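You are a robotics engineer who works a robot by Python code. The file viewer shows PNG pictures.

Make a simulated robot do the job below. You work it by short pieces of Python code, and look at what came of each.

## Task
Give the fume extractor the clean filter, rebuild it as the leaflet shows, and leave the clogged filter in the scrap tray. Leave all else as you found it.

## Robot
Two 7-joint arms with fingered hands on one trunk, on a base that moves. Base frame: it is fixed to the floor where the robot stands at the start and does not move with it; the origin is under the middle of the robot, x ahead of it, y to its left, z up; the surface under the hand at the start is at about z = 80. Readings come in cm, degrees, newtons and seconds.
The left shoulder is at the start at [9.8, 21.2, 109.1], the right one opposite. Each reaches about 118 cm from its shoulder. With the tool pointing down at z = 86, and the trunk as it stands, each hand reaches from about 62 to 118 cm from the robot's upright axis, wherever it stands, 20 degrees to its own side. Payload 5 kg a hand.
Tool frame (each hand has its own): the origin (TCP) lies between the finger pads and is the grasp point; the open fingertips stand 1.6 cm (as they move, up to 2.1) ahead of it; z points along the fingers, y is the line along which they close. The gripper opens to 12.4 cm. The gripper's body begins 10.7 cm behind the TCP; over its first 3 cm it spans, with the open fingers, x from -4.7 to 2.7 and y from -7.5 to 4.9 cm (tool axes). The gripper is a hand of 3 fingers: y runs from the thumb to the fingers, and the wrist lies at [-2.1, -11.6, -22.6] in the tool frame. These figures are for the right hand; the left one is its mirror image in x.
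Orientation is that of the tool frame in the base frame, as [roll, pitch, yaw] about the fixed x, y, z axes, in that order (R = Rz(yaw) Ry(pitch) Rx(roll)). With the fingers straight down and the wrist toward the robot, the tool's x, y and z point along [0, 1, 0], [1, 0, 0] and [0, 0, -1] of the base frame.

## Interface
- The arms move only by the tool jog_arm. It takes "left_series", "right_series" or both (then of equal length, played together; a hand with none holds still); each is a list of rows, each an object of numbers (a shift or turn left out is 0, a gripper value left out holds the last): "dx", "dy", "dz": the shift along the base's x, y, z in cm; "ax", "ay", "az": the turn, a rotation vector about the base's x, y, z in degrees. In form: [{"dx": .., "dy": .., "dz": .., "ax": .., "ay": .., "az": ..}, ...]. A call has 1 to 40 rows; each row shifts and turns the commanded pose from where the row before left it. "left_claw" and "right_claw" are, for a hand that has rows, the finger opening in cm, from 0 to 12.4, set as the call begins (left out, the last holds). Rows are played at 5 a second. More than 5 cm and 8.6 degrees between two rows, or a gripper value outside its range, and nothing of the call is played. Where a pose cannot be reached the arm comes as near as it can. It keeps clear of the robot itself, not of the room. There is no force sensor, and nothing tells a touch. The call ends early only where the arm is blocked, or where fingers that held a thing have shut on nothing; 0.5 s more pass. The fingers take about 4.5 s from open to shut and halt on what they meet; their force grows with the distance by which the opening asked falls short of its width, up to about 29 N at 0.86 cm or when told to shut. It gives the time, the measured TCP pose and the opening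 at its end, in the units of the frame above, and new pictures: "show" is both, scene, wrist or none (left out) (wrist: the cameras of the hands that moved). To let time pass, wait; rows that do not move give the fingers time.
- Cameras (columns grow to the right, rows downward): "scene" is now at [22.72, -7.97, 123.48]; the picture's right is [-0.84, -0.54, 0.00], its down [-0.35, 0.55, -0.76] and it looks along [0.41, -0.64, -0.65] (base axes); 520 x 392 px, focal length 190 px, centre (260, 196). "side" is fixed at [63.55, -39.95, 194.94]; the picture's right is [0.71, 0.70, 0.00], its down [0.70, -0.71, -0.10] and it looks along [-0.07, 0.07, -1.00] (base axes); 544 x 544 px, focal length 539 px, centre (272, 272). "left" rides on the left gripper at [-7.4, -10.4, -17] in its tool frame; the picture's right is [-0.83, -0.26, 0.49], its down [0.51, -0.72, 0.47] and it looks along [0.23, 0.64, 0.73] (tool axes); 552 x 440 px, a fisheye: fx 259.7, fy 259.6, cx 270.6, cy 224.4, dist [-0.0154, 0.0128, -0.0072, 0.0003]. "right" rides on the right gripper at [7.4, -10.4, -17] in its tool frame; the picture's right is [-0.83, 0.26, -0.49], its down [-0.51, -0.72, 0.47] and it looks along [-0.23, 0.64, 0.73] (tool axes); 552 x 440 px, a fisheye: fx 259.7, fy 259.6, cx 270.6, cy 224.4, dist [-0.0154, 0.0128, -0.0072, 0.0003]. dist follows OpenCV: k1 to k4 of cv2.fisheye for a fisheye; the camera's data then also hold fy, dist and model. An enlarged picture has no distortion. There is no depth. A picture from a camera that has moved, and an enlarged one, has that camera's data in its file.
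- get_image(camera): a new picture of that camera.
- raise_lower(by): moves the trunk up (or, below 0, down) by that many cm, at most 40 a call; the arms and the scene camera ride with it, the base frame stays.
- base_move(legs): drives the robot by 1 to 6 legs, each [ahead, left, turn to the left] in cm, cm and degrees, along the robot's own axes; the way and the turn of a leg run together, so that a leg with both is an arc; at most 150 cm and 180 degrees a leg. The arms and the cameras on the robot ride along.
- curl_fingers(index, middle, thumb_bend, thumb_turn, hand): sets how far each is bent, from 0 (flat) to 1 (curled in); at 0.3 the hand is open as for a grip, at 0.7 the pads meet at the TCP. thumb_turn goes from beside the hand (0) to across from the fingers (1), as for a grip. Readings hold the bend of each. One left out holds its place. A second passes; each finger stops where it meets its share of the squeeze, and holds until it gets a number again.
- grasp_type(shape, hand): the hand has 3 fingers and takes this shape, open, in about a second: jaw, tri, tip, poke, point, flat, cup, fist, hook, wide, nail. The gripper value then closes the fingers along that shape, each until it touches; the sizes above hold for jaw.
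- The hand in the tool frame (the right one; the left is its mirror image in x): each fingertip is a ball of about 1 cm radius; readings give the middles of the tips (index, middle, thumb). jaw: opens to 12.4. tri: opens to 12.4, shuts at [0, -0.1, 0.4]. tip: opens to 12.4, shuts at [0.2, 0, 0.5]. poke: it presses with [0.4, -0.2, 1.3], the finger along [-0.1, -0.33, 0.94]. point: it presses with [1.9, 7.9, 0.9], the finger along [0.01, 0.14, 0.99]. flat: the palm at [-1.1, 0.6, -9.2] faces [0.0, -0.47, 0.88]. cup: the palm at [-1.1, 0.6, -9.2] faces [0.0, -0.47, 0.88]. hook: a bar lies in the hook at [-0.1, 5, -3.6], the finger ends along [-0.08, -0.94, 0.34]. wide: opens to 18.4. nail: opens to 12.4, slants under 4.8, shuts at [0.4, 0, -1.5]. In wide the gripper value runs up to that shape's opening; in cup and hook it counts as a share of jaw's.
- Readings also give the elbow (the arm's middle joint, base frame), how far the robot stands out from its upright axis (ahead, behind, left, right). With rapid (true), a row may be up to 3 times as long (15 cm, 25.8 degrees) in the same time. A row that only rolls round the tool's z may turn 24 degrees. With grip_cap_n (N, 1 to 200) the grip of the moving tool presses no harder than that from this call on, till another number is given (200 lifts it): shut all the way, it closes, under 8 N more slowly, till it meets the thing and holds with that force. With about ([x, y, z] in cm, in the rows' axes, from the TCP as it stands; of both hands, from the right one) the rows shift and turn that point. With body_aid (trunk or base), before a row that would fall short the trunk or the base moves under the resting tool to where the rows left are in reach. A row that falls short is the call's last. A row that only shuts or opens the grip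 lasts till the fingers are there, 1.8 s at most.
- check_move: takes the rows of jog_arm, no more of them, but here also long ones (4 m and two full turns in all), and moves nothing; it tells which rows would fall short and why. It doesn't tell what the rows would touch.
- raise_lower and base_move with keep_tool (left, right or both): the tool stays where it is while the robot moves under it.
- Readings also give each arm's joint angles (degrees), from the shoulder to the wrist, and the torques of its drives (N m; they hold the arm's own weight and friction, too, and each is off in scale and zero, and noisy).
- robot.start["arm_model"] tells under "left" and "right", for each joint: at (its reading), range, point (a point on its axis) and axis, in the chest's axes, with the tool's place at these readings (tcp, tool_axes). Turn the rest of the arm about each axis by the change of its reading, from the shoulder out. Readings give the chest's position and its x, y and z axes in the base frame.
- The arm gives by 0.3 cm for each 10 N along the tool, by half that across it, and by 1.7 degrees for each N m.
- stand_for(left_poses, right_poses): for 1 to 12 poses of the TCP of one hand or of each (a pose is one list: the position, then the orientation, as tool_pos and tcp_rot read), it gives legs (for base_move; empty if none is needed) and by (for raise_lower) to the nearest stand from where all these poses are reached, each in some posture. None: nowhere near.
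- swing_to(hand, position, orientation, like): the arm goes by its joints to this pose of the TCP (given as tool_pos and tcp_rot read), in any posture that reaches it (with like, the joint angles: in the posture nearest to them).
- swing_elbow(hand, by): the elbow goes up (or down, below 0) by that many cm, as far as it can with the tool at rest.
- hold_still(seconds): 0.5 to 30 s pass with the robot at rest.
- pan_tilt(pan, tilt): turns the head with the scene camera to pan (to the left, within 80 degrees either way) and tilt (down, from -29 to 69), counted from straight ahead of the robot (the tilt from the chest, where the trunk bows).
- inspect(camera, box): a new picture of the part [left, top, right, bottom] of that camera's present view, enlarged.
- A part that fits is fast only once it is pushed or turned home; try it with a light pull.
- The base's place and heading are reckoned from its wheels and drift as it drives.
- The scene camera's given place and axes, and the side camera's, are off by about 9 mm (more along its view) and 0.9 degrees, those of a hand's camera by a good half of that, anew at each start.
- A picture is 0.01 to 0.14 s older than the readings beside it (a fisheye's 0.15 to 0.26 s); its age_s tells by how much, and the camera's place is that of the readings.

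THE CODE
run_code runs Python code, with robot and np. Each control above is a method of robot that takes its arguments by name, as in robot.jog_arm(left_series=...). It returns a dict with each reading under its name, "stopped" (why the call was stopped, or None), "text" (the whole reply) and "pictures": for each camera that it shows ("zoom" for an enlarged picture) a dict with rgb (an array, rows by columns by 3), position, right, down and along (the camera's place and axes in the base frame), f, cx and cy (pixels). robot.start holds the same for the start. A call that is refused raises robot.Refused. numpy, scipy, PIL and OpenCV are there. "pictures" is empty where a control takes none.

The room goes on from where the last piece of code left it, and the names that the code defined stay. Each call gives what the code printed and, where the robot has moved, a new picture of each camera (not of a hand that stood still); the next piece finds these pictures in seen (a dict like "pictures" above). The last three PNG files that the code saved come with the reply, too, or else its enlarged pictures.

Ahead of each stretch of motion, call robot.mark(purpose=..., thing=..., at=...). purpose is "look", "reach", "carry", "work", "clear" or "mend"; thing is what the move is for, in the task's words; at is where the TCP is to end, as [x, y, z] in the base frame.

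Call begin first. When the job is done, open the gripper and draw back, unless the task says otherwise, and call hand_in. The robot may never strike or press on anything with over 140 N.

Request:
begin()

```text
The code runs in /workdir/runs/start0.
time: 0.0
left_tool_pos: [64.81, -2.06, 100.69]
left_tcp_rot: [179.9, 0.1, 90.1]
left_width: 12.37
left_shape: jaw
left_bend: [0.3, 0.3, 0.3, 0.97]
left_fingertips: [[-0.87, 7.18, 0.39], [1.69, 7.26, 0.53], [0.06, -7.19, 0.24]]
left_joint angles: [115.0, 25.6, -58.7, 122.8, 54.7, -115.2, 76.9]
left_joint torques: [53.23, -2.19, 14.05, -6.54, -1.21, 0.69, -0.14]
left_elbow: [53.66, 39.17, 102.52]
right_tool_pos: [41.49, -57.35, 110.33]
right_tcp_rot: [180.0, 0.0, 90.0]
right_width: 12.39
right_shape: jaw
right_bend: [0.3, 0.3, 0.3, 0.97]
right_fingertips: [[0.89, 7.07, 0.38], [-1.58, 7.16, 0.52], [0.01, -7.17, 0.17]]
right_joint angles: [16.4, 69.8, 74.7, 124.4, 90.1, -109.8, 15.7]
right_joint torques: [6.83, 31.58, 10.97, -1.83, -0.71, 1.07, -0.03]
right_elbow: [6.36, -67.25, 96.26]
trunk travel left (down, up): [-28.0, 28.4]
robot x, y, heading: [-0.01, -0.17, -0.1]
stands out: [74.5, 29.7, 47.8, 74.7]
chest position: [8.14, -0.09, 110.37]
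chest axes: [[0.8098, 0.0, -0.5867], [0.0, 1.0, 0.0], [0.5867, 0.0, 0.8098]]
head pan, tilt: [-57.6, 40.4]
at 0 s; pictures: scene, right, left, side
```

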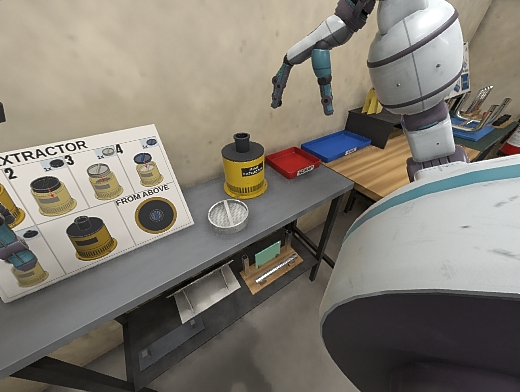

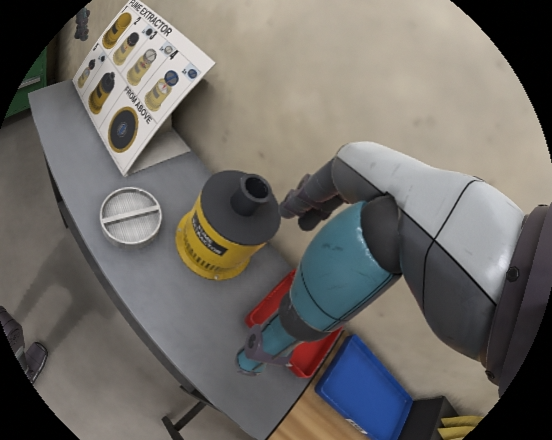

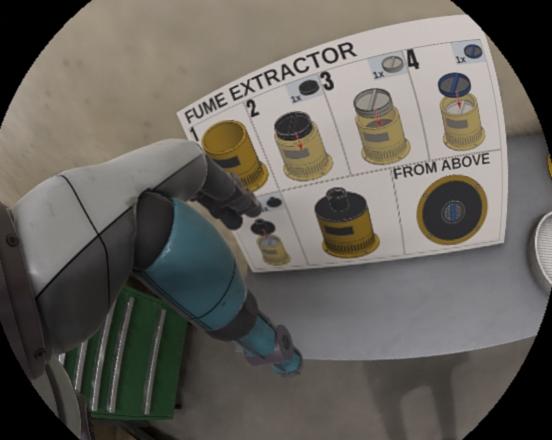

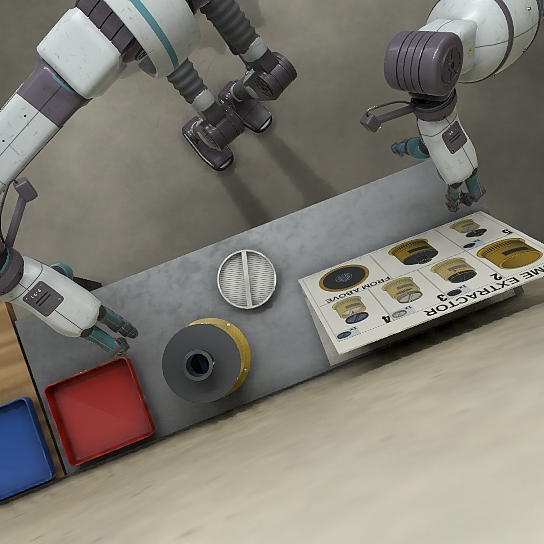

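```python
from PIL import Image
def save(p,name):
    Image.fromarray(p['rgb']).save(name)
print(robot.start.keys())
r=robot.inspect(camera='left',box=[170,0,520,280]); save(r['pictures']['zoom'],'a.png'); print(r['text'])
r=robot.inspect(camera='scene',box=[0,115,200,305]); save(r['pictures']['zoom'],'b.png')
r=robot.inspect(camera='side',box=[290,190,544,380]); save(r['pictures']['zoom'],'c.png')
print({k:v for k,v in r['pictures']['zoom'].items() if k!='rgb'})
print(robot.start['arm_model'])
```

```text
dict_keys(['stopped', 'text', 'time', 'left_tool_pos', 'left_tcp_rot', 'left_width', 'left_shape', 'left_bend', 'left_fingertips', 'left_joint angles', 'left_joint torques', 'left_elbow', 'right_tool_pos', 'right_tcp_rot', 'right_width', 'right_shape', 'right_bend', 'right_fingertips', 'right_joint angles', 'right_joint torques', 'right_elbow', 'trunk travel left (down, up)', 'robot x, y, heading', 'stands out', 'chest position', 'chest axes', 'head pan, tilt', 'pictures', 'arm_model'])
0.78 times; it has an f, cx and cy of its own
{'position': array([ 63.55, -39.95, 194.94]), 'right': array([0.7142, 0.6999, 0.    ]), 'down': array([ 0.6968, -0.711 , -0.0951]), 'along': array([-0.0665,  0.0679, -0.9955]), 'f': 1155.2, 'cx': -38.6, 'cy': 244.2, 'age_s': 0.139}
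{'left': {'at': [115.0, 25.59, -58.68, 122.76, 54.74, -115.17, 76.91], 'range': [[-66.0, 170.0], [-23.0, 147.0], [-147.0, 147.0], [2.0, 144.0], [-164.0, 164.0], [-115.0, 115.0], [-172.0, 172.0]], 'point': [[2.0, 12.79, 0.0], [2.0, 21.17, 0.0], [13.73, 27.37, 5.47], [41.52, 39.07, 20.49], [39.32, 26.41, 27.39], [28.94, -0.06, 37.03], [34.19, -0.06, 35.41]], 'axis': [[0.0, -1.0, 0.0], [-0.4226, 0.0, 0.9063], [-0.8174, -0.4319, -0.3811], [0.5645, -0.4688, -0.6794], [0.3459, 0.8817, -0.321], [-0.2862, -0.2267, -0.931], [-0.9558, -0.0004, 0.2939]], 'slides': [False, False, False, False, False, False, False], 'tcp': [51.54, -2.19, 25.55], 'tool_axes': [[-0.0004, 1.0, -0.0001], [0.81, 0.0004, 0.5865], [0.5865, 0.0002, -0.81]]}, 'right': {'at': [16.43, 69.76, 74.74, 124.42, 90.05, -109.82, 15.73], 'range': [[-66.0, 170.0], [-23.0, 147.0], [-147.0, 147.0], [2.0, 144.0], [-164.0, 164.0], [-115.0, 115.0], [-172.0, 172.0]], 'point': [[2.0, -12.8, 0.0], [2.0, -21.17, 0.0], [3.4, -34.64, -4.76], [6.67, -67.26, -12.49], [6.13, -67.11, 2.08], [4.38, -59.45, 31.06], [9.64, -59.45, 29.45]], 'axis': [[0.0, -1.0, 0.0], [-0.9592, 0.0, -0.2828], [0.0979, -0.9382, -0.3319], [-0.9952, -0.0911, -0.036], [-0.0582, 0.255, 0.9652], [0.0796, -0.9625, 0.2592], [0.9559, 0.0, -0.2936]], 'slides': [False, False, False, False, False, False, False], 'tcp': [26.99, -57.32, 19.59], 'tool_axes': [[0.0, 1.0, 0.0], [0.8098, 0.0, 0.5867], [0.5867, 0.0, -0.8098]]}}
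at 0 s; pictures: a.png, b.png, c.png
```

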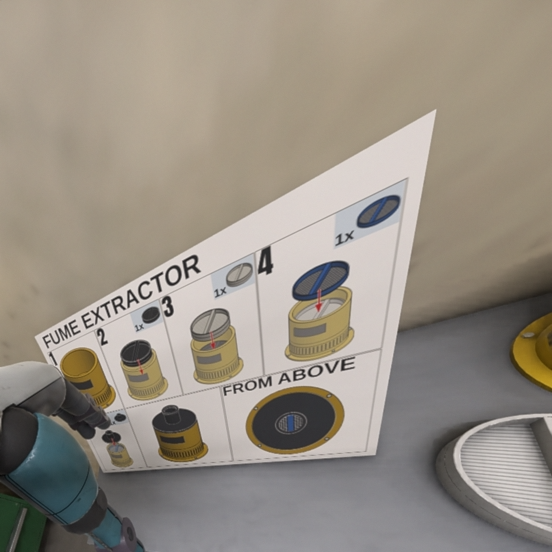

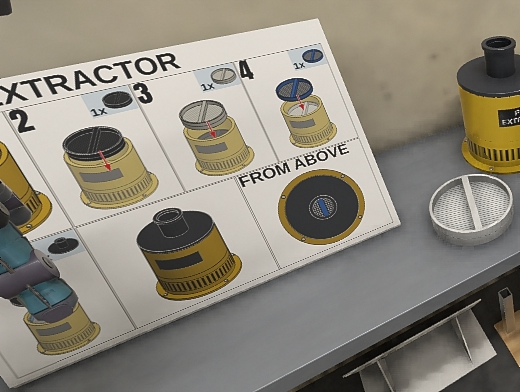

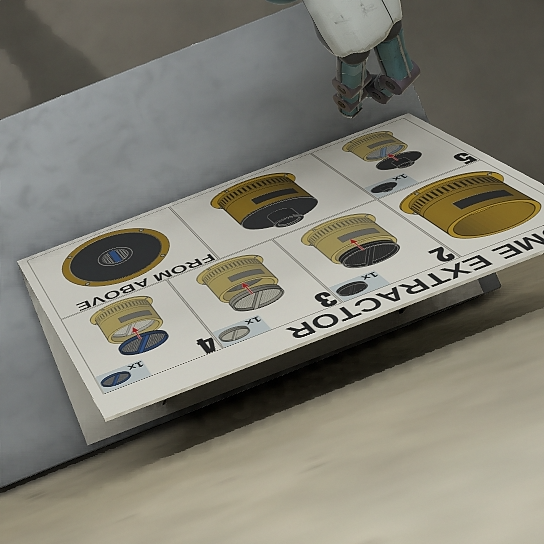

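```python
def zoom(cam,box,name=None):
    r=robot.inspect(camera=cam,box=box); p=r['pictures']['zoom']
    if name: save(p,name)
    return p
def mosaic(ps,name,cols=2):
    ims=[p['rgb'] if isinstance(p,dict) else p for p in ps]
    h=max(i.shape[0] for i in ims); w=max(i.shape[1] for i in ims)
    rows=(len(ims)+cols-1)//cols
    M=np.zeros((h*rows,w*cols,3),np.uint8)
    for k,i in enumerate(ims):
        M[(k//cols)*h:(k//cols)*h+i.shape[0],(k%cols)*w:(k%cols)*w+i.shape[1]]=i
    Image.fromarray(M).save(name)
mosaic([zoom('left',b) for b in ([250,70,350,190],[330,50,430,170],[405,35,505,155],[405,160,505,260])],'a.png')
mosaic([zoom('left',b) for b in ([235,185,315,270],[300,170,400,270])]+[zoom('scene',b) for b in ([105,125,175,195],[120,180,190,245])],'b.png')
mosaic([zoom('side',b) for b in ([150,305,260,415],[200,230,295,325],[30,340,170,480],[0,250,300,550-6])],'c.png')
```

```text
at 0 s; pictures: a.png, b.png, c.png
```

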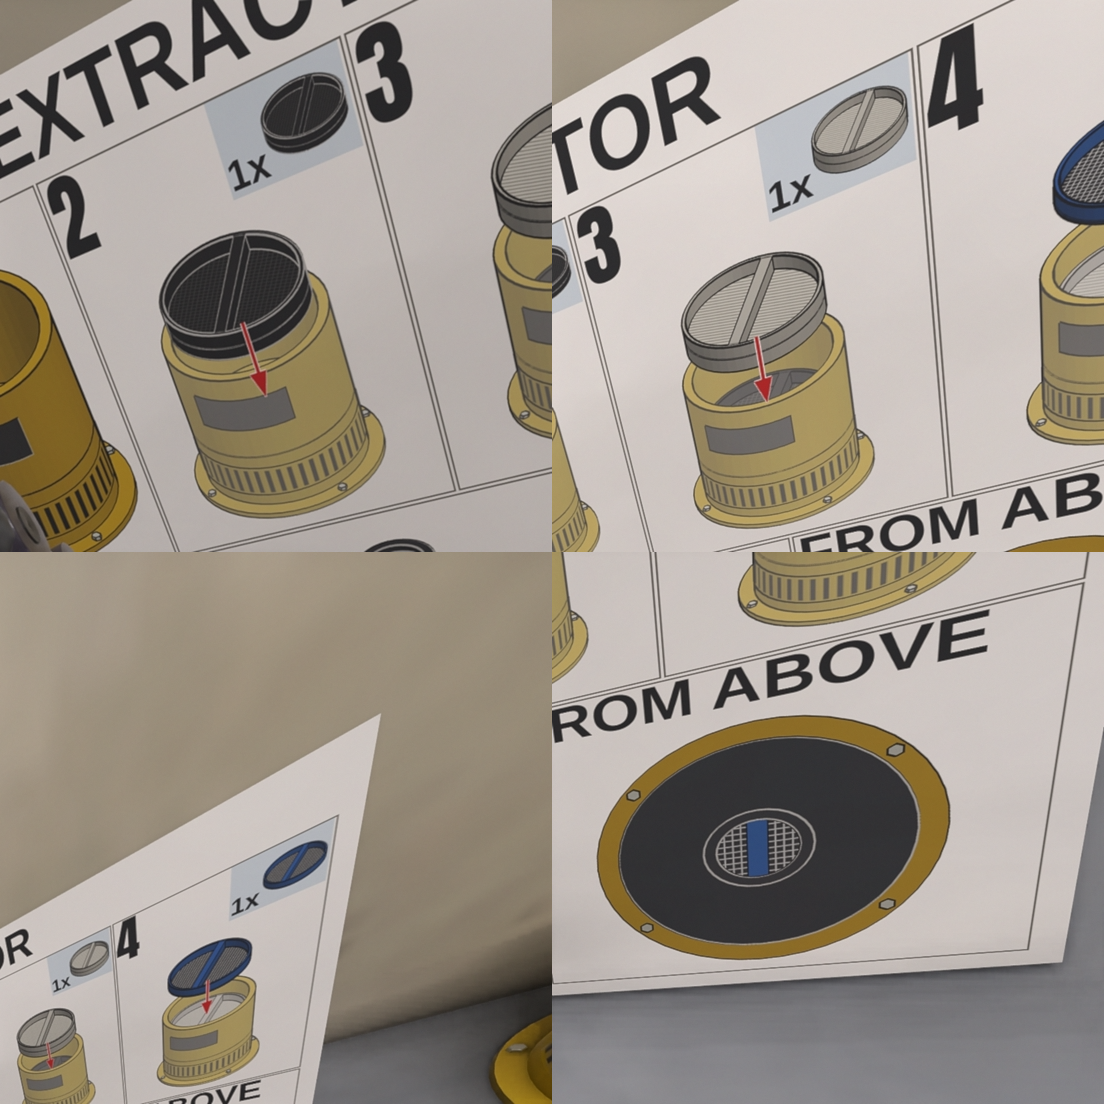

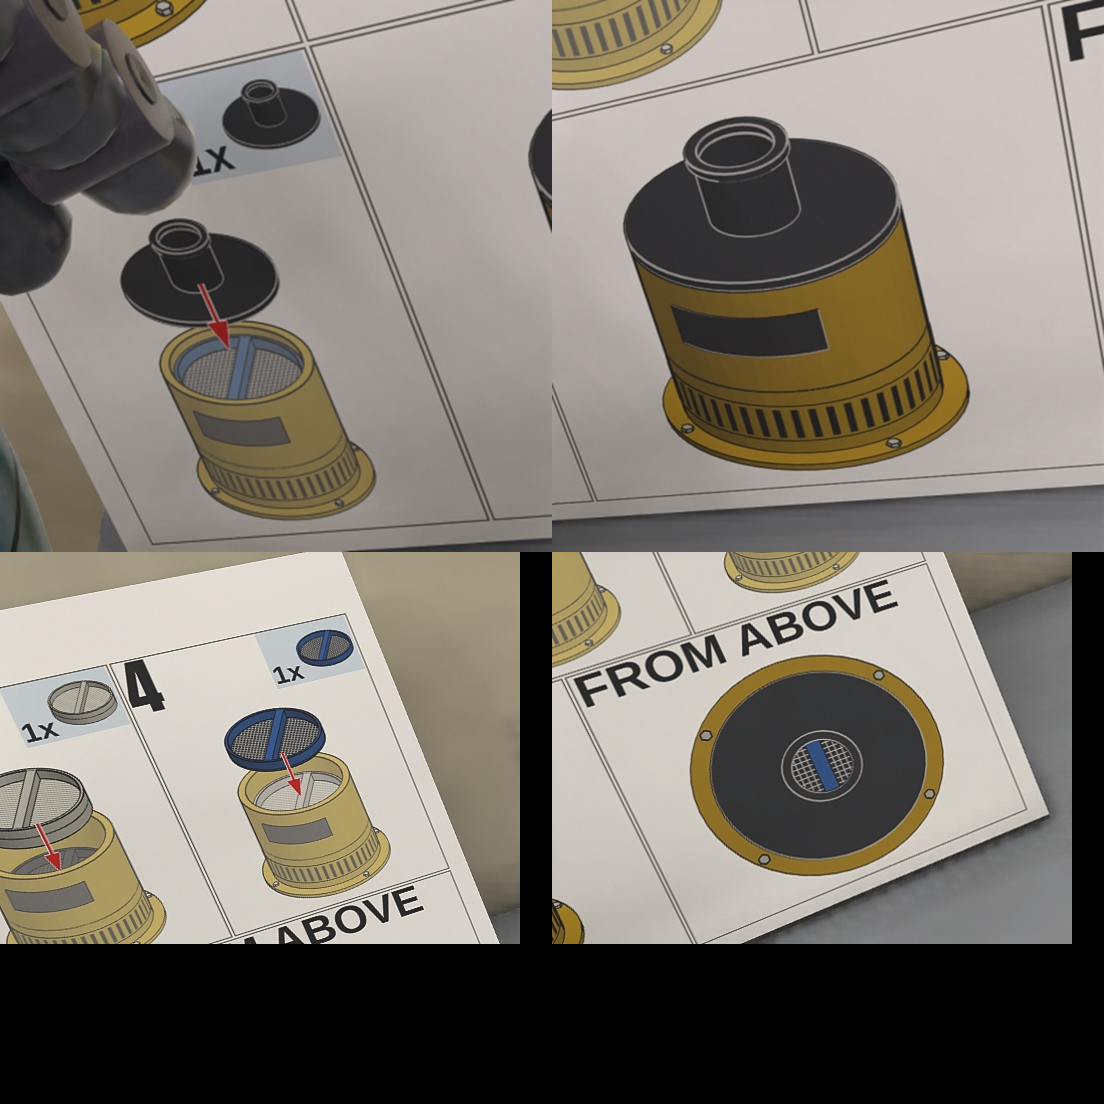

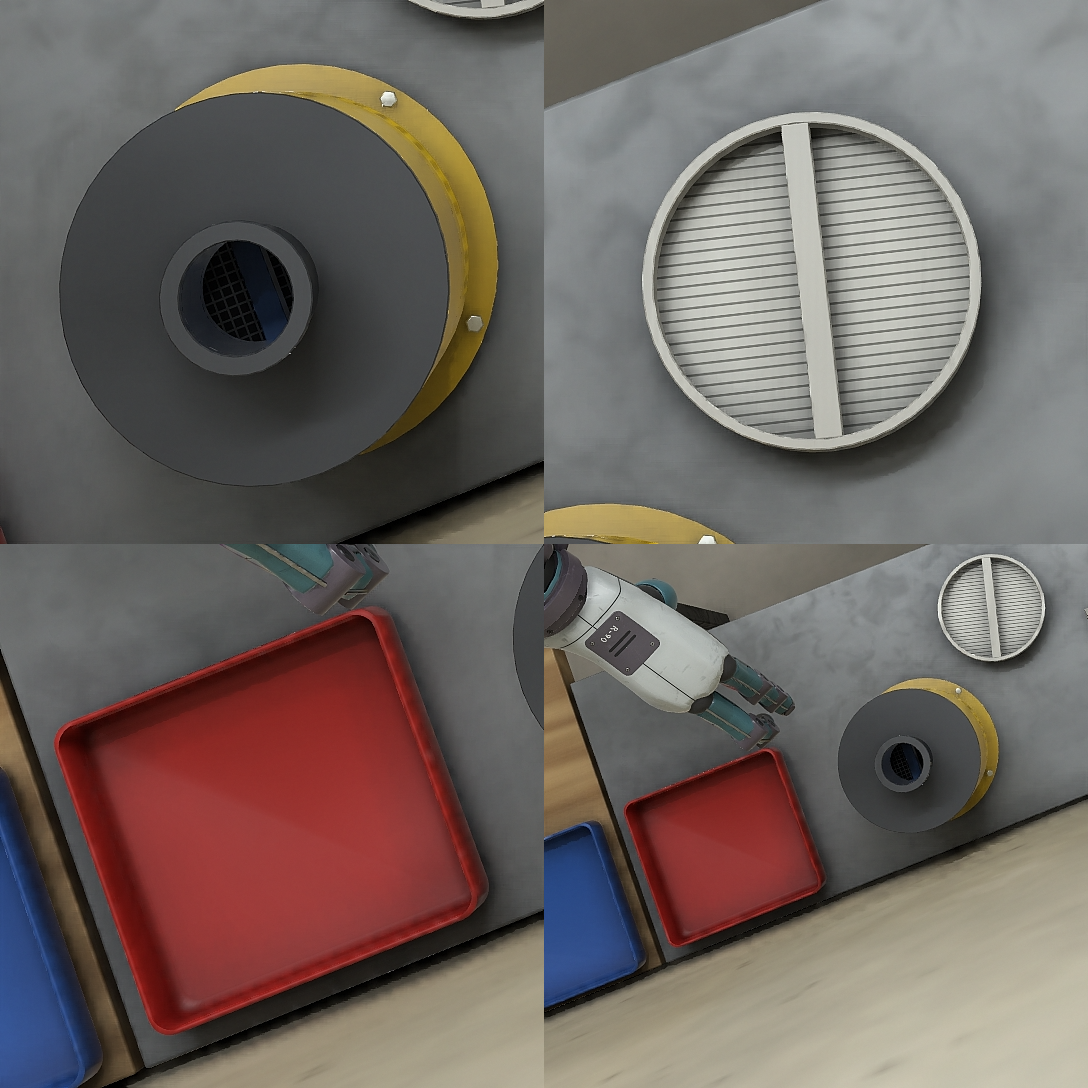

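```python
Z={}
Z['s_ext']=zoom('scene',[205,125,285,205])
Z['s_fil']=zoom('scene',[198,190,258,245])
Z['s_tray']=zoom('scene',[260,125,375,195])
Z['s_lab']=zoom('scene',[285,150,325,185])
mosaic([Z[k] for k in ('s_ext','s_fil','s_tray','s_lab')],'a.png')
Z['r_ext']=zoom('right',[165,160,295,290])
Z['r_fil']=zoom('right',[90,175,172,257])
Z['r_tray']=zoom('right',[230,250,420,440])
Z['r_tab']=zoom('right',[20,60,250,290])
mosaic([Z[k] for k in ('r_ext','r_fil','r_tray','r_tab')],'b.png')
Z['t_ext']=zoom('side',[150,305,260,415]); Z['t_fil']=zoom('side',[200,230,295,325]); Z['t_tray']=zoom('side',[30,340,170,480])
for k,p in Z.items(): print(k,{a:b for a,b in p.items() if a!='rgb'},p['rgb'].shape)
for k,p in robot.start['pictures'].items(): print(k,{a:b for a,b in p.items() if a!='rgb'},p['rgb'].shape)
```

```text
s_ext {'position': array([ 22.72,  -7.97, 123.48]), 'right': array([-0.8439, -0.5365,  0.    ]), 'down': array([-0.3476,  0.5467, -0.7618]), 'along': array([ 0.4087, -0.6428, -0.6479]), 'f': 933.4, 'cx': 333.5, 'cy': 347.9, 'age_s': 0.117} (392, 520, 3)
s_fil {'position': array([ 22.72,  -7.97, 123.48]), 'right': array([-0.8439, -0.5365,  0.    ]), 'down': array([-0.3476,  0.5467, -0.7618]), 'along': array([ 0.4087, -0.6428, -0.6479]), 'f': 1357.7, 'cx': 488.1, 'cy': 42.8, 'age_s': 0.117} (392, 520, 3)
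s_tray {'position': array([ 22.72,  -7.97, 123.48]), 'right': array([-0.8439, -0.5365,  0.    ]), 'down': array([-0.3476,  0.5467, -0.7618]), 'along': array([ 0.4087, -0.6428, -0.6479]), 'f': 861.4, 'cx': 0.0, 'cy': 358.8, 'age_s': 0.117} (392, 520, 3)
s_lab {'position': array([ 22.72,  -7.97, 123.48]), 'right': array([-0.8439, -0.5365,  0.    ]), 'down': array([-0.3476,  0.5467, -0.7618]), 'along': array([ 0.4087, -0.6428, -0.6479]), 'f': 2133.5, 'cx': -244.0, 'cy': 515.2, 'age_s': 0.117} (392, 520, 3)
r_ext {'position': array([ 31.14, -49.93, 127.35]), 'right': array([ 0.2603, -0.83  ,  0.4933]), 'down': array([-0.7217, -0.5066, -0.4716]), 'along': array([ 0.6414, -0.2333, -0.7309]), 'f': 1014.3, 'cx': 451.3, 'cy': 273.3, 'age_s': 0.204} (552, 552, 3)
r_fil {'position': array([ 31.14, -49.93, 127.35]), 'right': array([ 0.2603, -0.83  ,  0.4933]), 'down': array([-0.7217, -0.5066, -0.4716]), 'along': array([ 0.6414, -0.2333, -0.7309]), 'f': 1214.0, 'cx': 1037.5, 'cy': 325.0, 'age_s': 0.204} (552, 552, 3)
r_tray {'position': array([ 31.14, -49.93, 127.35]), 'right': array([ 0.2603, -0.83  ,  0.4933]), 'down': array([-0.7217, -0.5066, -0.4716]), 'along': array([ 0.6414, -0.2333, -0.7309]), 'f': 445.1, 'cx': 116.2, 'cy': -44.5, 'age_s': 0.204} (552, 552, 3)
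r_tab {'position': array([ 31.14, -49.93, 127.35]), 'right': array([ 0.2603, -0.83  ,  0.4933]), 'down': array([-0.7217, -0.5066, -0.4716]), 'along': array([ 0.6414, -0.2333, -0.7309]), 'f': 216.8, 'cx': 464.9, 'cy': 464.9, 'age_s': 0.204} (552, 552, 3)
t_ext {'position': array([ 63.55, -39.95, 194.94]), 'right': array([0.7142, 0.6999, 0.    ]), 'down': array([ 0.6968, -0.711 , -0.0951]), 'along': array([-0.0665,  0.0679, -0.9955]), 'f': 2667.4, 'cx': 603.3, 'cy': -163.2, 'age_s': 0.139} (544, 544, 3)
t_fil {'position': array([ 63.55, -39.95, 194.94]), 'right': array([0.7142, 0.6999, 0.    ]), 'down': array([ 0.6968, -0.711 , -0.0951]), 'along': array([-0.0665,  0.0679, -0.9955]), 'f': 3088.5, 'cx': 412.3, 'cy': 240.5, 'age_s': 0.139} (544, 544, 3)
t_tray {'position': array([ 63.55, -39.95, 194.94]), 'right': array([0.7142, 0.6999, 0.    ]), 'down': array([ 0.6968, -0.711 , -0.0951]), 'along': array([-0.0665,  0.0679, -0.9955]), 'f': 2095.8, 'cx': 940.3, 'cy': -264.2, 'age_s': 0.139} (544, 544, 3)
scene {'position': array([ 22.72,  -7.97, 123.48]), 'right': array([-0.8439, -0.5365,  0.    ]), 'down': array([-0.3476,  0.5467, -0.7618]), 'along': array([ 0.4087, -0.6428, -0.6479]), 'f': 190.5, 'cx': 260.0, 'cy': 196.0, 'age_s': 0.117} (392, 520, 3)
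right {'position': array([ 31.14, -49.93, 127.35]), 'right': array([ 0.2603, -0.83  ,  0.4933]), 'down': array([-0.7217, -0.5066, -0.4716]), 'along': array([ 0.6414, -0.2333, -0.7309]), 'f': 259.7, 'cx': 270.6, 'cy': 224.4, 'fy': 259.6, 'dist': array([-0.0154,  0.0128, -0.0072,  0.0003]), 'model': 'fisheye', 'age_s': 0.204} (440, 552, 3)
left {'position': array([ 54.4 ,  -9.58, 117.89]), 'right': array([-0.2608, -0.831 , -0.4913]), 'down': array([-0.7227,  0.5055, -0.4715]), 'along': array([ 0.6402,  0.232 , -0.7324]), 'f': 259.7, 'cx': 270.6, 'cy': 224.4, 'fy': 259.6, 'dist': array([-0.0154,  0.0128, -0.0072,  0.0003]), 'model': 'fisheye', 'age_s': 0.25} (440, 552, 3)
side {'position': array([ 63.55, -39.95, 194.94]), 'right': array([0.7142, 0.6999, 0.    ]), 'down': array([ 0.6968, -0.711 , -0.0951]), 'along': array([-0.0665,  0.0679, -0.9955]), 'f': 539.4, 'cx': 272.0, 'cy': 272.0, 'age_s': 0.139} (544, 544, 3)
at 0 s; pictures: a.png, b.png
```

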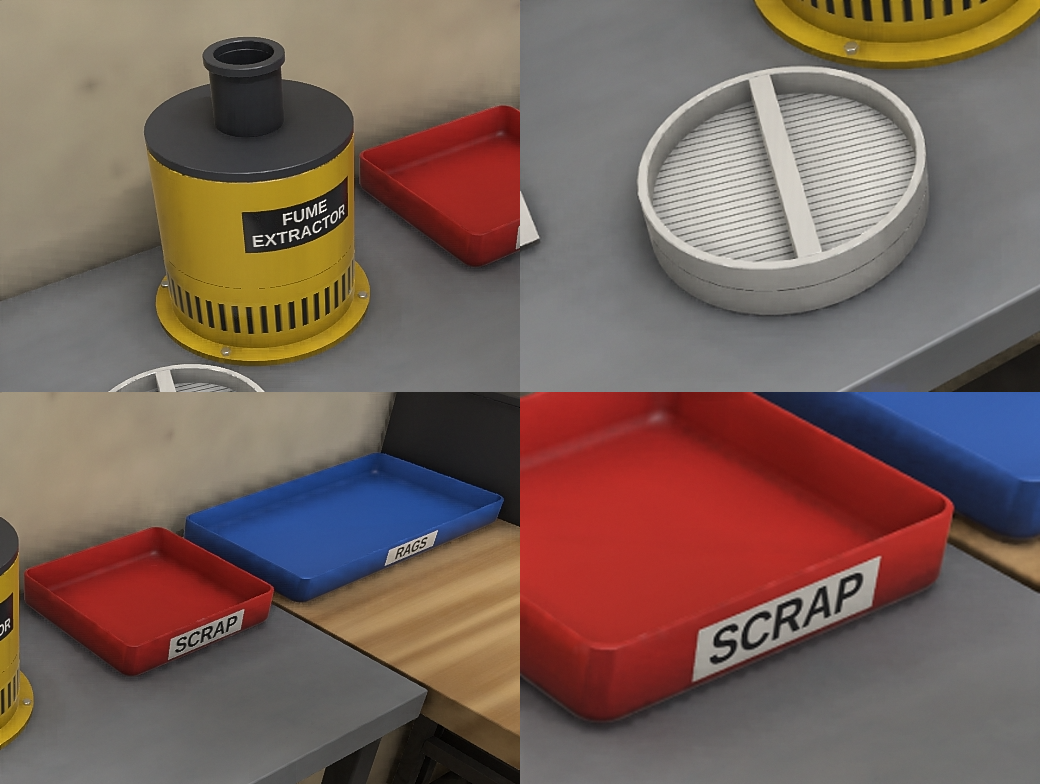

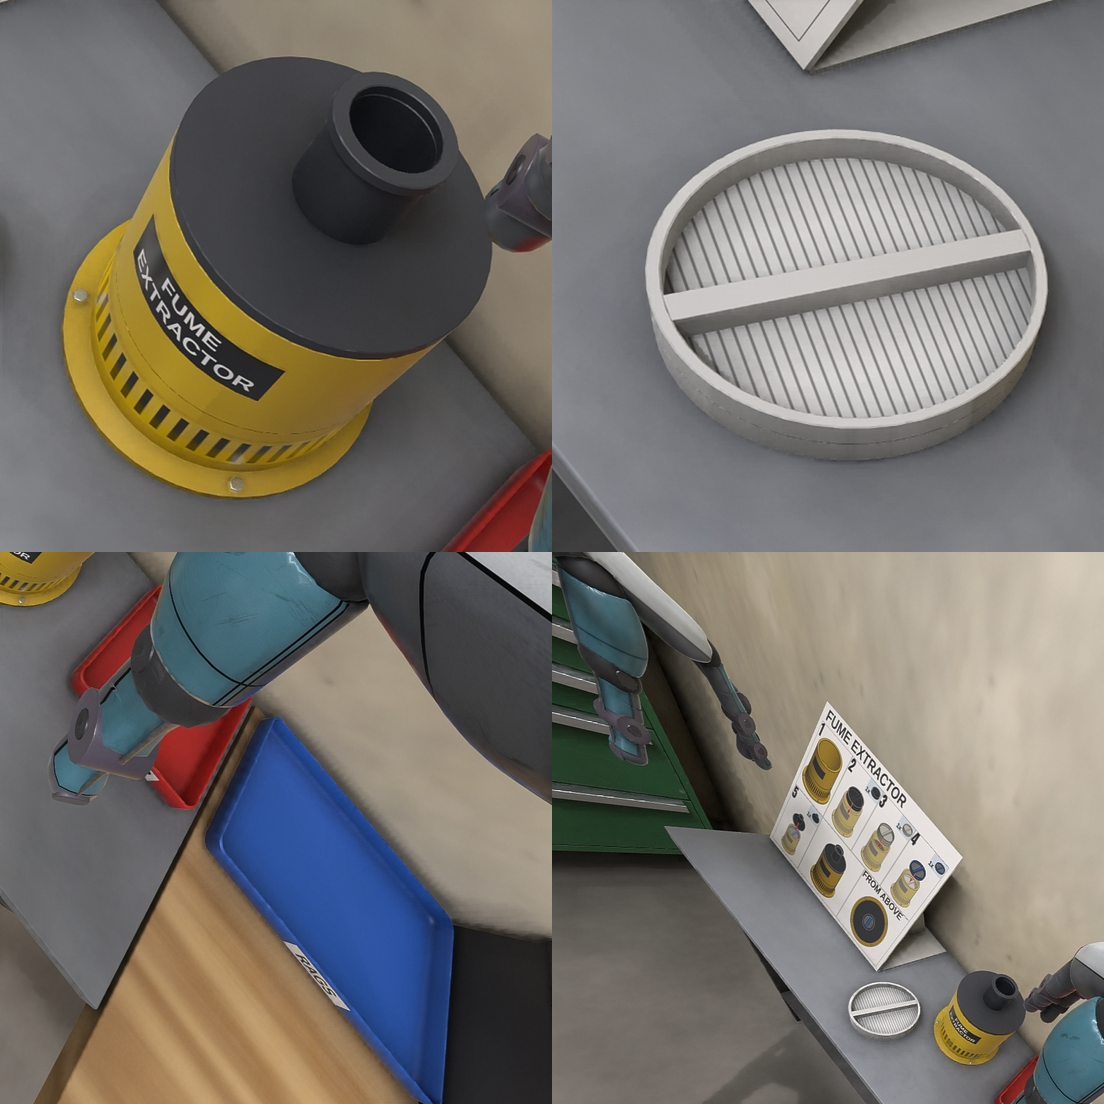

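```python
import cv2
from scipy.optimize import least_squares
from scipy.spatial.transform import Rotation as Rot
def ray(p,u,v):
    if p.get('model')=='fisheye':
        K=np.array([[p['f'],0,p['cx']],[0,p['fy'],p['cy']],[0,0,1]])
        x,y=cv2.fisheye.undistortPoints(np.array([[[u,v]]],float),K,np.array(p['dist']))[0,0]
    else:
        x=(u-p['cx'])/p['f']; y=(v-p['cy'])/p['f']
    d=x*np.array(p['right'])+y*np.array(p['down'])+np.array(p['along'])
    return np.array(p['position'],float),d/np.linalg.norm(d)
def proj(p,X):
    X=np.atleast_2d(X)-p['position']
    c=np.stack([X@p['right'],X@p['down'],X@p['along']],1)
    if p.get('model')=='fisheye':
        r=np.hypot(c[:,0],c[:,1]); th=np.arctan2(r,c[:,2]); k=p['dist']
        td=th*(1+k[0]*th**2+k[1]*th**4+k[2]*th**6+k[3]*th**8)
        return np.stack([p['cx']+p['f']*td*c[:,0]/r,p['cy']+p['fy']*td*c[:,1]/r],1)
    return np.stack([p['cx']+p['f']*c[:,0]/c[:,2],p['cy']+p['f']*c[:,1]/c[:,2]],1)
def onz(p,u,v,z):
    o,d=ray(p,u,v); return o+d*(z-o[2])/d[2]
def tri(*obs):
    A=np.zeros((3,3)); b=np.zeros(3); rs=[ray(*o) for o in obs]
    for o,d in rs:
        M=np.eye(3)-np.outer(d,d); A+=M; b+=M@o
    X=np.linalg.solve(A,b)
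    return X.round(2),[round(float(np.linalg.norm(np.cross(X-o,d))),2) for o,d in rs]
np.set_printoptions(suppress=True,precision=2,linewidth=150)
print('boltA',tri((Z['s_ext'],226,351),(Z['r_ext'],80,296),(Z['t_ext'],388,99)))
print('boltB',tri((Z['s_ext'],362,295),(Z['r_ext'],236,485)))
print('boltC',tri((Z['s_ext'],165,284),(Z['t_ext'],475,324)))
print('spigot top',tri((Z['s_ext'],244,53),(Z['r_ext'],395,130),(Z['t_ext'],236,298)))
for s,r_,t in [((302,253),(119,319),(238,124)),((279,257),(112,295),(264,123)),((250,75),(479,250),(272,438)),((229,77),(471,229),(299,435))]:
    print('bar',tri((Z['s_fil'],*s),(Z['r_fil'],*r_),(Z['t_fil'],*t)))
for uv in [(55,190),(375,62),(485,365),(160,492)]:
    print('tray',onz(Z['t_tray'],*uv,83))
S=robot.start['pictures']['side']
for uv in [(16,320),(65,474),(335,365),(430,162),(100,288),(298,281),(480,211)]:
    print('table',uv,onz(S,*uv,80))
```

```text
boltA (array([ 57.29, -46.82,  80.15]), [0.76, 0.85, 0.22])
boltB (array([ 52.76, -58.35,  79.48]), [0.64, 0.64])
boltC (array([ 66.37, -51.09,  79.21]), [0.29, 0.29])
spigot top (array([ 59.51, -54.38,  99.33]), [0.69, 0.81, 0.2])
bar (array([ 48.56, -33.86,  82.63]), [0.65, 0.71, 0.18])
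bar (array([ 49.2 , -33.18,  82.65]), [0.66, 0.69, 0.19])
bar (array([ 57.53, -41.22,  82.43]), [0.79, 0.86, 0.24])
bar (array([ 58.15, -40.49,  82.54]), [0.78, 0.84, 0.27])
tray [ 39.62 -82.02  83.  ]
tray [ 46.85 -65.61  83.  ]
tray [ 62.19 -72.48  83.  ]
tray [ 54.75 -88.78  83.  ]
table (16, 320) [ 24.23 -77.45  80.  ]
table (65, 474) [ 54.67 -92.    80.  ]
table (335, 365) [ 79.12 -36.88  80.  ]
table (430, 162) [63.62  9.26 80.  ]
table (100, 288) [ 32.05 -60.26  80.  ]
table (298, 281) [ 61.19 -29.6   80.  ]
table (480, 211) [78.74  8.86 80.  ]
at 0 s; pictures: none, as the robot has not moved
```

```python
P0=robot.start['pictures']
SZ={'scene':(520,392),'side':(544,544),'left':(552,440),'right':(552,440)}
for k in Z: Z[k]['cam']={'s':'scene','r':'right','t':'side'}[k[0]]
def zoom(cam,box,name=None):
    r=robot.inspect(camera=cam,box=[int(round(b)) for b in box]); p=r['pictures']['zoom']; p['cam']=cam
    if name: save(p,name)
    return p
def zat(cam,u,v,h):
    W,H=SZ[cam]; u=min(max(u,h),W-h); v=min(max(v,h),H-h)
    return zoom(cam,[u-h,v-h,u+h,v+h])
def grid(p,step=50,label=''):
    im=p['rgb'].copy() if isinstance(p,dict) else p.copy()
    for x in range(0,im.shape[1],step):
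        cv2.line(im,(x,0),(x,6),(0,255,0),1); cv2.putText(im,str(x),(x+2,16),0,0.35,(0,255,0),1)
    for y in range(0,im.shape[0],step):
        cv2.line(im,(0,y),(6,y),(0,255,0),1); cv2.putText(im,str(y),(8,y+4),0,0.35,(0,255,0),1)
    cv2.putText(im,label,(60,im.shape[0]-8),0,0.5,(0,255,255),1)
    out=np.zeros((552,552,3),np.uint8); out[:im.shape[0],:im.shape[1]]=im
    return out
Z['l_leaf']=zoom('left',[385,130,525,270]); Z['r_leaf']=zoom('right',[90,40,230,180]); Z['s_leaf']=zoom('scene',[90,118,220,248]); Z['t_leaf']=zoom('side',[290,250,405,365])
mosaic([grid(Z[k],label=k) for k in ('l_leaf','r_leaf','s_leaf','t_leaf')],'a.png')
Z['l_leaf2']=zoom('left',[165,95,345,280]); Z['r_leaf2']=zoom('right',[20,0,160,140]); Z['s_leaf2']=zoom('scene',[0,215,90,310]); Z['t_leaf2']=zoom('side',[380,125,544,290])
mosaic([grid(Z[k],label=k) for k in ('l_leaf2','r_leaf2','s_leaf2','t_leaf2')],'b.png')
Z['s_rf']=zoom('scene',[262,60,342,125]); Z['r_rf']=zoom('right',[270,175,350,240]); Z['r_rt']=zoom('right',[222,315,292,385]); Z['t_rf']=zoom('side',[45,255,150,360])
def toolT(rd,h):
    R=Rot.from_euler('xyz',rd[h+'_tcp_rot'],degrees=True).as_matrix(); return R,np.array(rd[h+'_tool_pos'])
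def tips(rd,h):
    R,t=toolT(rd,h); return np.array(rd[h+'_fingertips'])@R.T+t
def drawballs(p,Xs,r=1.0,im=None):
    im=p['rgb'].copy() if im is None else im
    for X in Xs:
        d=X-p['position']; d/=np.linalg.norm(d); a=np.cross(d,[0.1,0.2,1]); a/=np.linalg.norm(a); b=np.cross(d,a)
        th=np.linspace(0,2*np.pi,40); uv=proj(p,X+r*(np.outer(np.cos(th),a)+np.outer(np.sin(th),b)))
        if np.abs(uv).max()<5000: cv2.polylines(im,[(uv*16).astype(np.int32)],True,(255,0,0),1,cv2.LINE_AA,4)
    return im
mosaic([grid(drawballs(Z[k],tips(robot.start,'right')),label=k) for k in ('s_rf','r_rf','r_rt','t_rf')],'c.png')
```

```text
at 0 s; pictures: a.png, b.png, c.png
```

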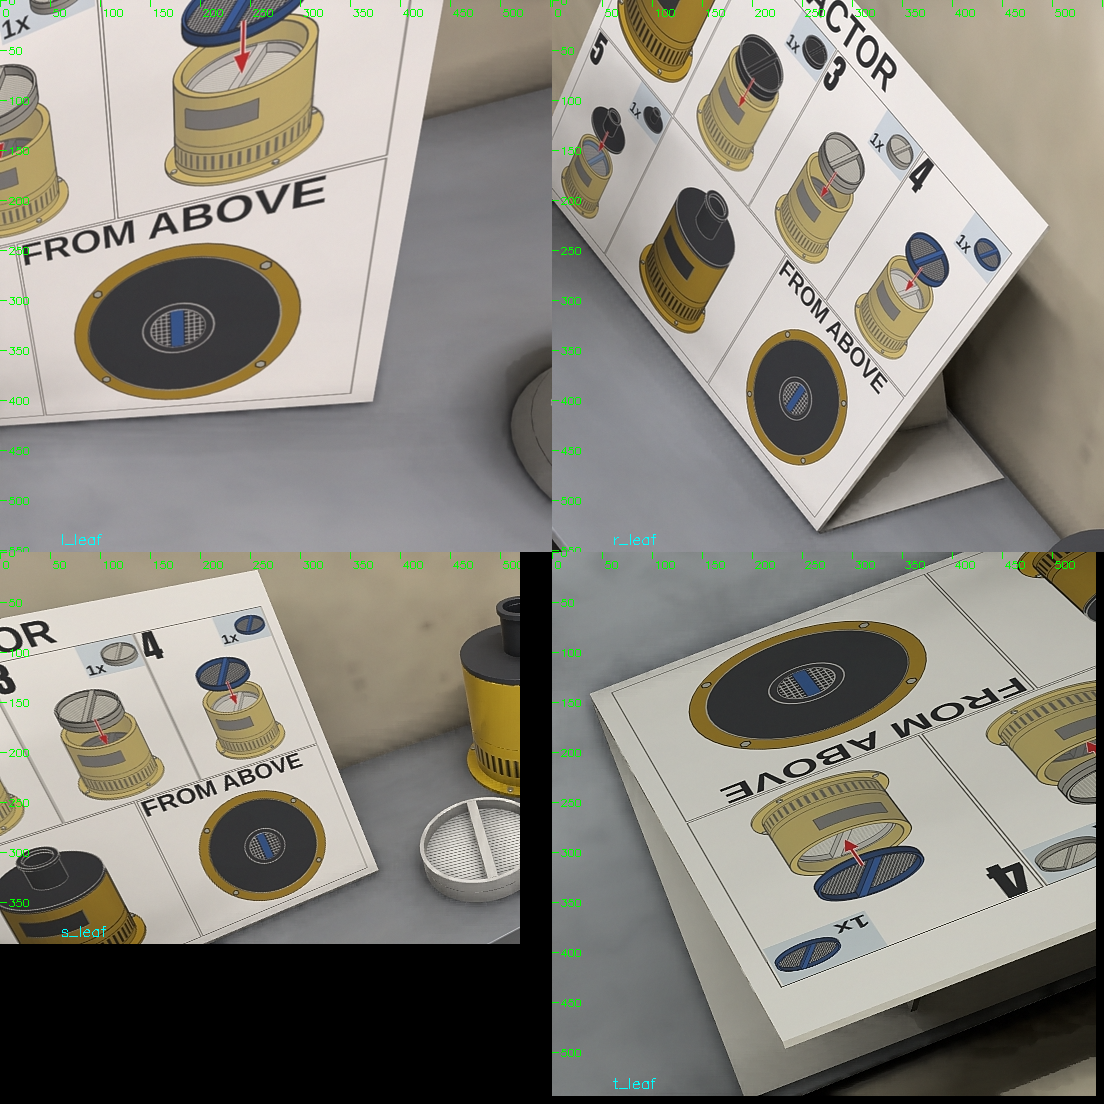

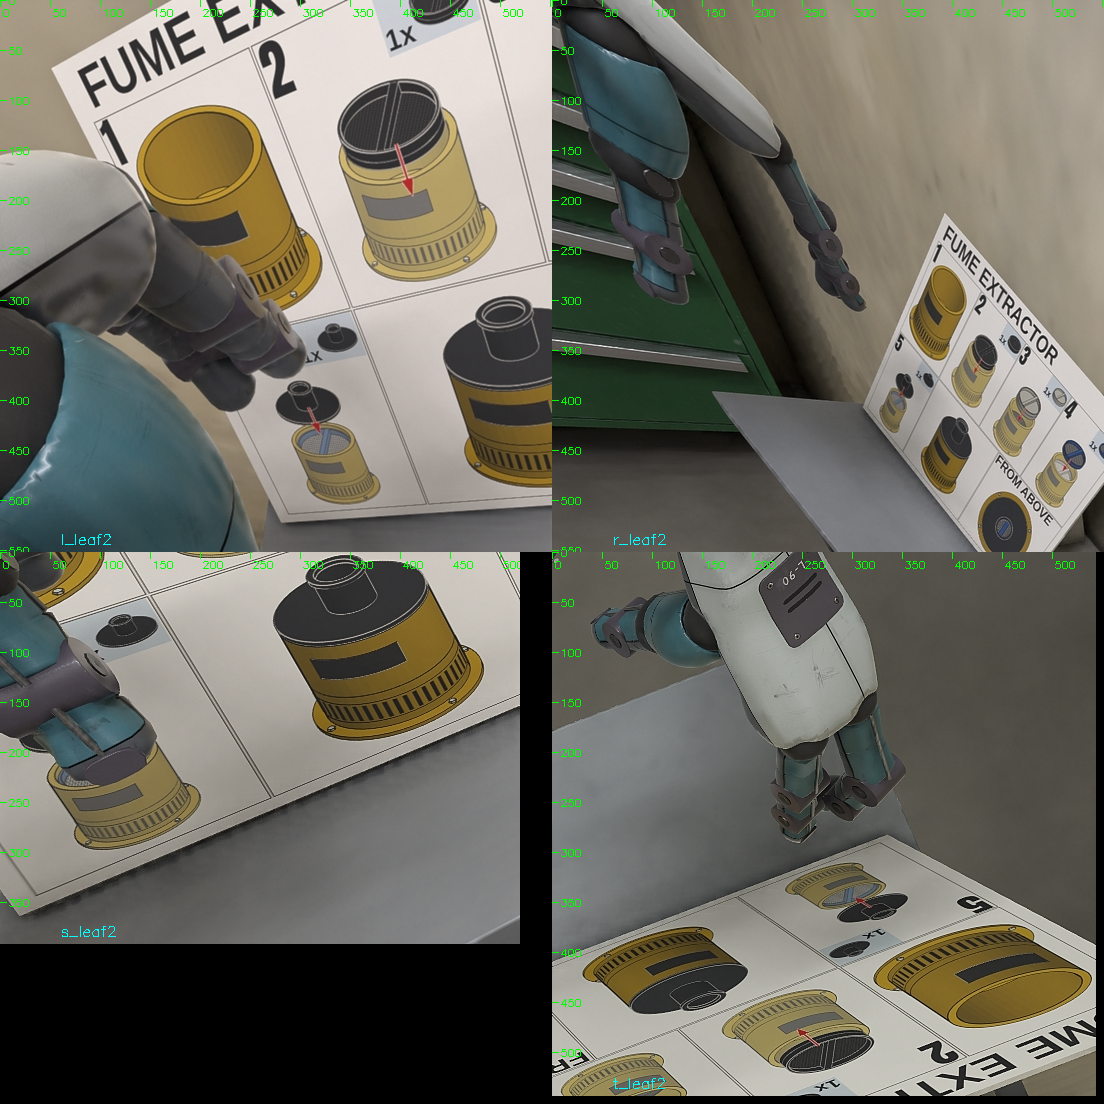

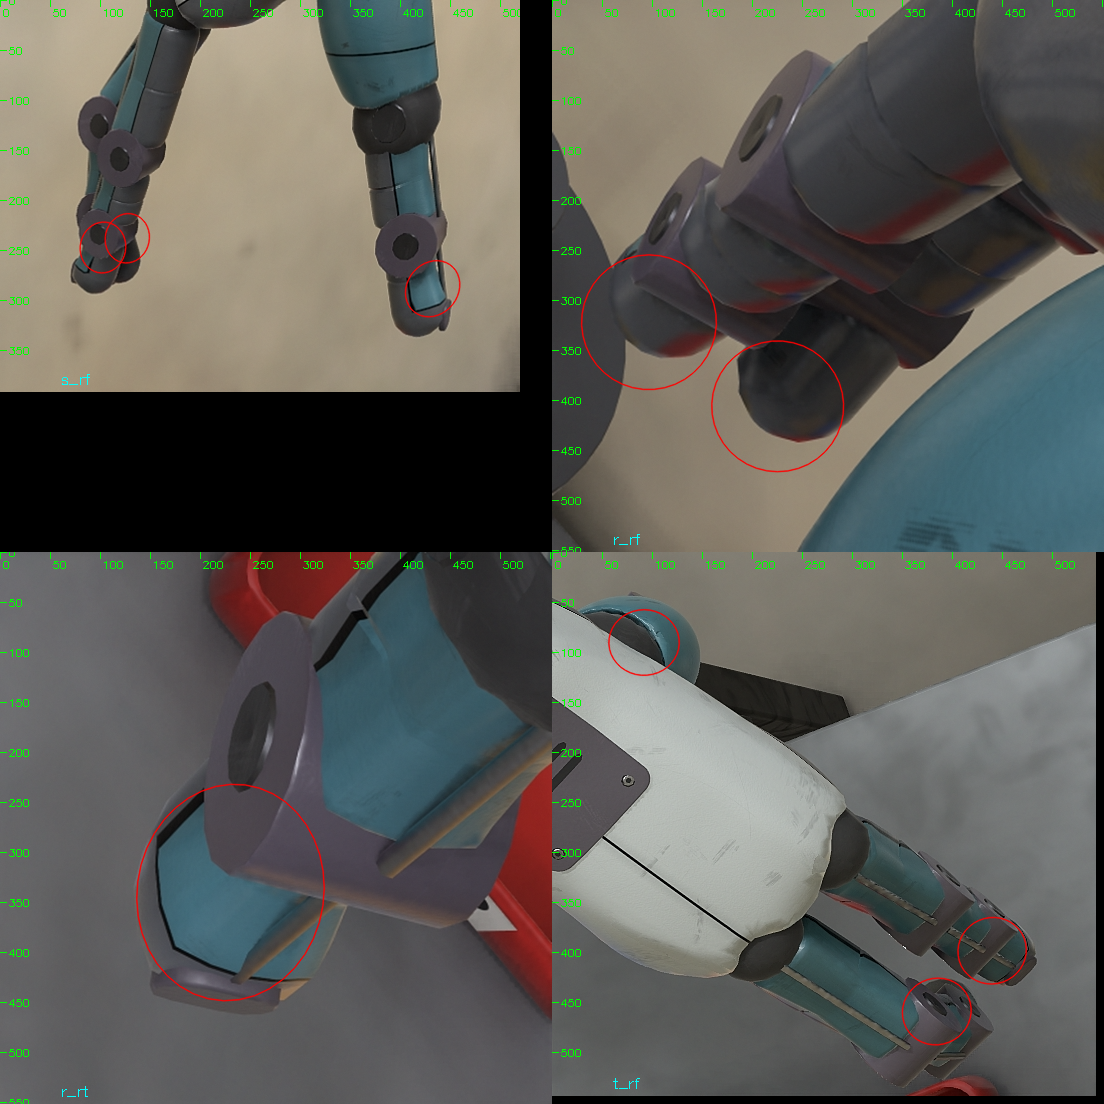

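```python
CAMS=['scene','side','left','right']
COR={c:np.zeros(6) for c in CAMS}
def cor(p,C=None):
    c=(C or COR)[p['cam']]; M=np.stack([p['right'],p['down'],p['along']],1)
    M2=M@Rot.from_rotvec(np.radians(c[3:])).as_matrix()
    q=dict(p); q['position']=np.array(p['position'])+M@c[:3]; q['right'],q['down'],q['along']=M2.T
    return q
PTS={
'fTL':[('l_leaf',97,294),('r_leaf',235,334),('s_leaf',207,279),('t_leaf',364,123)],
'fTR':[('l_leaf',266,265),('r_leaf',291,403),('s_leaf',294,248),('t_leaf',193,192)],
'fBR':[('l_leaf',260,364),('r_leaf',251,460),('s_leaf',320,306),('t_leaf',155,133)],
'fBL':[('l_leaf',107,379),('r_leaf',198,393),('s_leaf',236,340),('t_leaf',312,73)],
'cBR':[('l_leaf',373,401),('r_leaf',266,529),('s_leaf',377,318),('t_leaf',38,141)],
'cTR':[('r_leaf',495,224),('s_leaf',257,19),('t_leaf',231,490)],
'cBL':[('l_leaf2',282,522),('r_leaf2',312,406),('s_leaf2',20,362),('t_leaf2',335,283)],
'cTL':[('l_leaf2',52,69),('r_leaf2',393,213)],
'boltA':[('s_ext',226,351),('r_ext',80,296),('t_ext',388,99)],
'boltB':[('s_ext',362,295),('r_ext',236,485)],
'boltC':[('s_ext',165,284),('t_ext',475,324)],
'b1':[('s_fil',302,253),('r_fil',119,319),('t_fil',238,124)],
'b2':[('s_fil',279,257),('r_fil',112,295),('t_fil',264,123)],
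'b3':[('s_fil',250,75),('r_fil',479,250),('t_fil',272,438)],
'b4':[('s_fil',229,77),('r_fil',471,229),('t_fil',299,435)],
}
tr=tips(robot.start,'right'); tl=tips(robot.start,'left')
KNOWN=[('s_rf',93,273,tr[0],.2),('s_rf',120,263,tr[1],.2),('s_rf',413,312,tr[2],.2),('r_rf',113,303,tr[0],.15),('r_rf',241,388,tr[1],.15),('r_rt',228,340,tr[2],.25),('l_leaf2',278,352,tl[0],.15),('l_leaf2',228,385,tl[1],.15)]
CIRC={}   # name -> dict(x0=[x,y,z,r], obs=[(key,uv)])
def circ_res(p,uv,c):
    o=p['position']; d=((uv[:,0:1]-p['cx'])/p['f'])*p['right']+((uv[:,1:2]-p['cy'])/p['f'])*p['down']+p['along']
    X=o+d*((c[2]-o[2])/d[:,2:3]); rad=X[:,:2]-c[:2]; rr=np.linalg.norm(rad,axis=1)
    sl=np.sum(rad/rr[:,None]*d[:,:2],1)/d[:,2]
    return (rr-c[3])/np.sqrt(1+sl**2)
def BA(verbose=True):
    names=list(PTS); cn=list(CIRC)
    x0=np.concatenate([np.concatenate([COR[c] for c in CAMS])]+[tri(*[(cor(Z[k]),u,v) for k,u,v in PTS[n]])[0] for n in names]+[CIRC[n]['x'] for n in cn])
    def f(x):
        C={c:x[6*i:6*i+6] for i,c in enumerate(CAMS)}; r=[]; cache={}
        def g(k):
            if k not in cache: cache[k]=cor(Z[k],C)
            return cache[k]
        for c in CAMS:
            s=1 if c in('scene','side') else .55
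            r+=list(C[c]/(s*np.array([.5,.5,.8,.55,.55,.55])))
        def pr(k,u,v,X):
            p=g(k); o,d=ray(p,u+.5,v+.5); return np.cross(X-o,d)
        for i,n in enumerate(names):
            for k,u,v in PTS[n]: r+=list(pr(k,u,v,x[24+3*i:27+3*i])/.06)
        for k,u,v,X,s in KNOWN: r+=list(pr(k,u,v,X)/s)
        b=24+3*len(names)
        for i,n in enumerate(cn):
            for k,uv in CIRC[n]['obs']:
                r+=list(circ_res(g(k),uv,x[b+4*i:b+4*i+4])/.05*np.sqrt(min(1,5/len(uv))))
        return np.array(r)
    s=least_squares(f,x0,loss='soft_l1'); x=s.x
    sd=np.sqrt(np.diag(np.linalg.pinv(s.jac.T@s.jac)))
    for i,c in enumerate(CAMS): COR[c]=x[6*i:6*i+6]; print(c,COR[c],sd[6*i:6*i+6])
    out={n:x[24+3*i:27+3*i] for i,n in enumerate(names)}
    if verbose:
        for i,n in enumerate(names): print(n,out[n],sd[24+3*i:27+3*i],tri(*[(cor(Z[k]),u+.5,v+.5) for k,u,v in PTS[n]])[1])
    b=24+3*len(names)
    for i,n in enumerate(cn):
        CIRC[n]['x']=x[b+4*i:b+4*i+4]; print(n,CIRC[n]['x'],sd[b+4*i:b+4*i+4],[(k,round(float(np.sqrt(np.mean(circ_res(cor(Z[k]),uv,CIRC[n]['x'])**2))),3)) for k,uv in CIRC[n]['obs']])
    print('cost',s.cost)
    return out
A=lambda l:np.array(l,float)+.5
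CIRC['lid']=dict(x=[59.5,-54.4,94.5,7.3],obs=[('t_ext',A([(60,290),(254,92),(448,290),(254,486),(117,428),(116,152)])),('r_ext',A([(170,165),(290,57),(490,270),(370,353),(230,282),(205,85)])),('s_ext',A([(145,132),(353,118),(250,174),(180,92),(320,87)]))])
CIRC['spig']=dict(x=[59.5,-54.4,99.5,2.7],obs=[('t_ext',A([(160,298),(236,222),(312,298),(236,375)])),('r_ext',A([(332,118),(385,71),(459,143),(405,189)])),('s_ext',A([(203,56),(285,51),(244,37),(244,71)]))])
CIRC['fil']=dict(x=[53.4,-37.2,82.6,6.2],obs=[('t_fil',A([(98,281),(268,112),(437,281),(268,450)])),('r_fil',A([(93,275),(295,129),(496,285),(300,428)])),('s_fil',A([(118,178),(270,67),(406,152),(260,268)]))])
W=BA()
```

```text
scene [ 0.25 -0.32 -1.23  0.36 -0.36  0.59] [0.25 0.26 0.21 0.22 0.23 0.15]
side [-0.03 -0.06  0.23  0.03 -0.2   0.18] [0.32 0.36 0.38 0.22 0.16 0.19]
left [ 0.23  0.39  0.61 -0.15 -0.04 -0.37] [0.16 0.17 0.25 0.3  0.24 0.22]
right [ 0.12  0.11  0.23 -0.54 -0.97 -0.24] [0.14 0.14 0.18 0.22 0.22 0.16]
fTL [ 70.07 -20.68  88.84] [0.25 0.13 0.27] [0.07, 0.09, 0.06, 0.19]
fTR [ 66.93 -27.47  88.84] [0.23 0.11 0.26] [0.02, 0.04, 0.04, 0.02]
fBR [ 64.12 -26.15  83.49] [0.23 0.12 0.29] [0.08, 0.04, 0.14, 0.05]
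fBL [ 67.25 -19.43  83.5 ] [0.24 0.13 0.3 ] [0.01, 0.0, 0.02, 0.01]
cBR [ 60.7  -29.68  80.68] [0.22 0.12 0.31] [0.05, 0.09, 0.09, 0.05]
cTR [ 74.36 -36.   106.52] [0.25 0.11 0.18] [0.03, 0.03, 0.03]
cBL [78.4   8.25 80.76] [0.35 0.25 0.38] [0.04, 0.06, 0.04, 0.01]
cTL [ 92.06   2.   106.54] [0.51 0.25 0.26] [0.03, 0.03]
boltA [ 56.8  -46.76  80.83] [0.19 0.14 0.28] [0.02, 0.03, 0.02]
boltB [ 51.88 -57.72  80.83] [0.19 0.18 0.27] [0.02, 0.02]
boltC [ 66.09 -50.94  80.69] [0.23 0.16 0.29] [0.0, 0.0]
b1 [ 48.21 -33.9   83.11] [0.16 0.12 0.28] [0.02, 0.02, 0.02]
b2 [ 48.84 -33.22  83.13] [0.17 0.12 0.28] [0.02, 0.02, 0.0]
b3 [ 57.08 -41.2   83.05] [0.19 0.12 0.27] [0.01, 0.01, 0.01]
b4 [ 57.7  -40.48  83.15] [0.19 0.12 0.27] [0.02, 0.04, 0.05]
lid [ 58.97 -54.28  95.17   7.16] [0.18 0.14 0.19 0.04] [('t_ext', 0.021), ('r_ext', 0.083), ('s_ext', 0.035)]
spig [ 59.01 -54.31 100.     2.69] [0.18 0.13 0.17 0.02] [('t_ext', 0.029), ('r_ext', 0.036), ('s_ext', 0.029)]
fil [ 52.96 -37.21  83.08   6.15] [0.17 0.11 0.27 0.04] [('t_fil', 0.009), ('r_fil', 0.014), ('s_fil', 0.022)]
cost 31.478189003742795
at 0 s; pictures: none, as the robot has not moved
```

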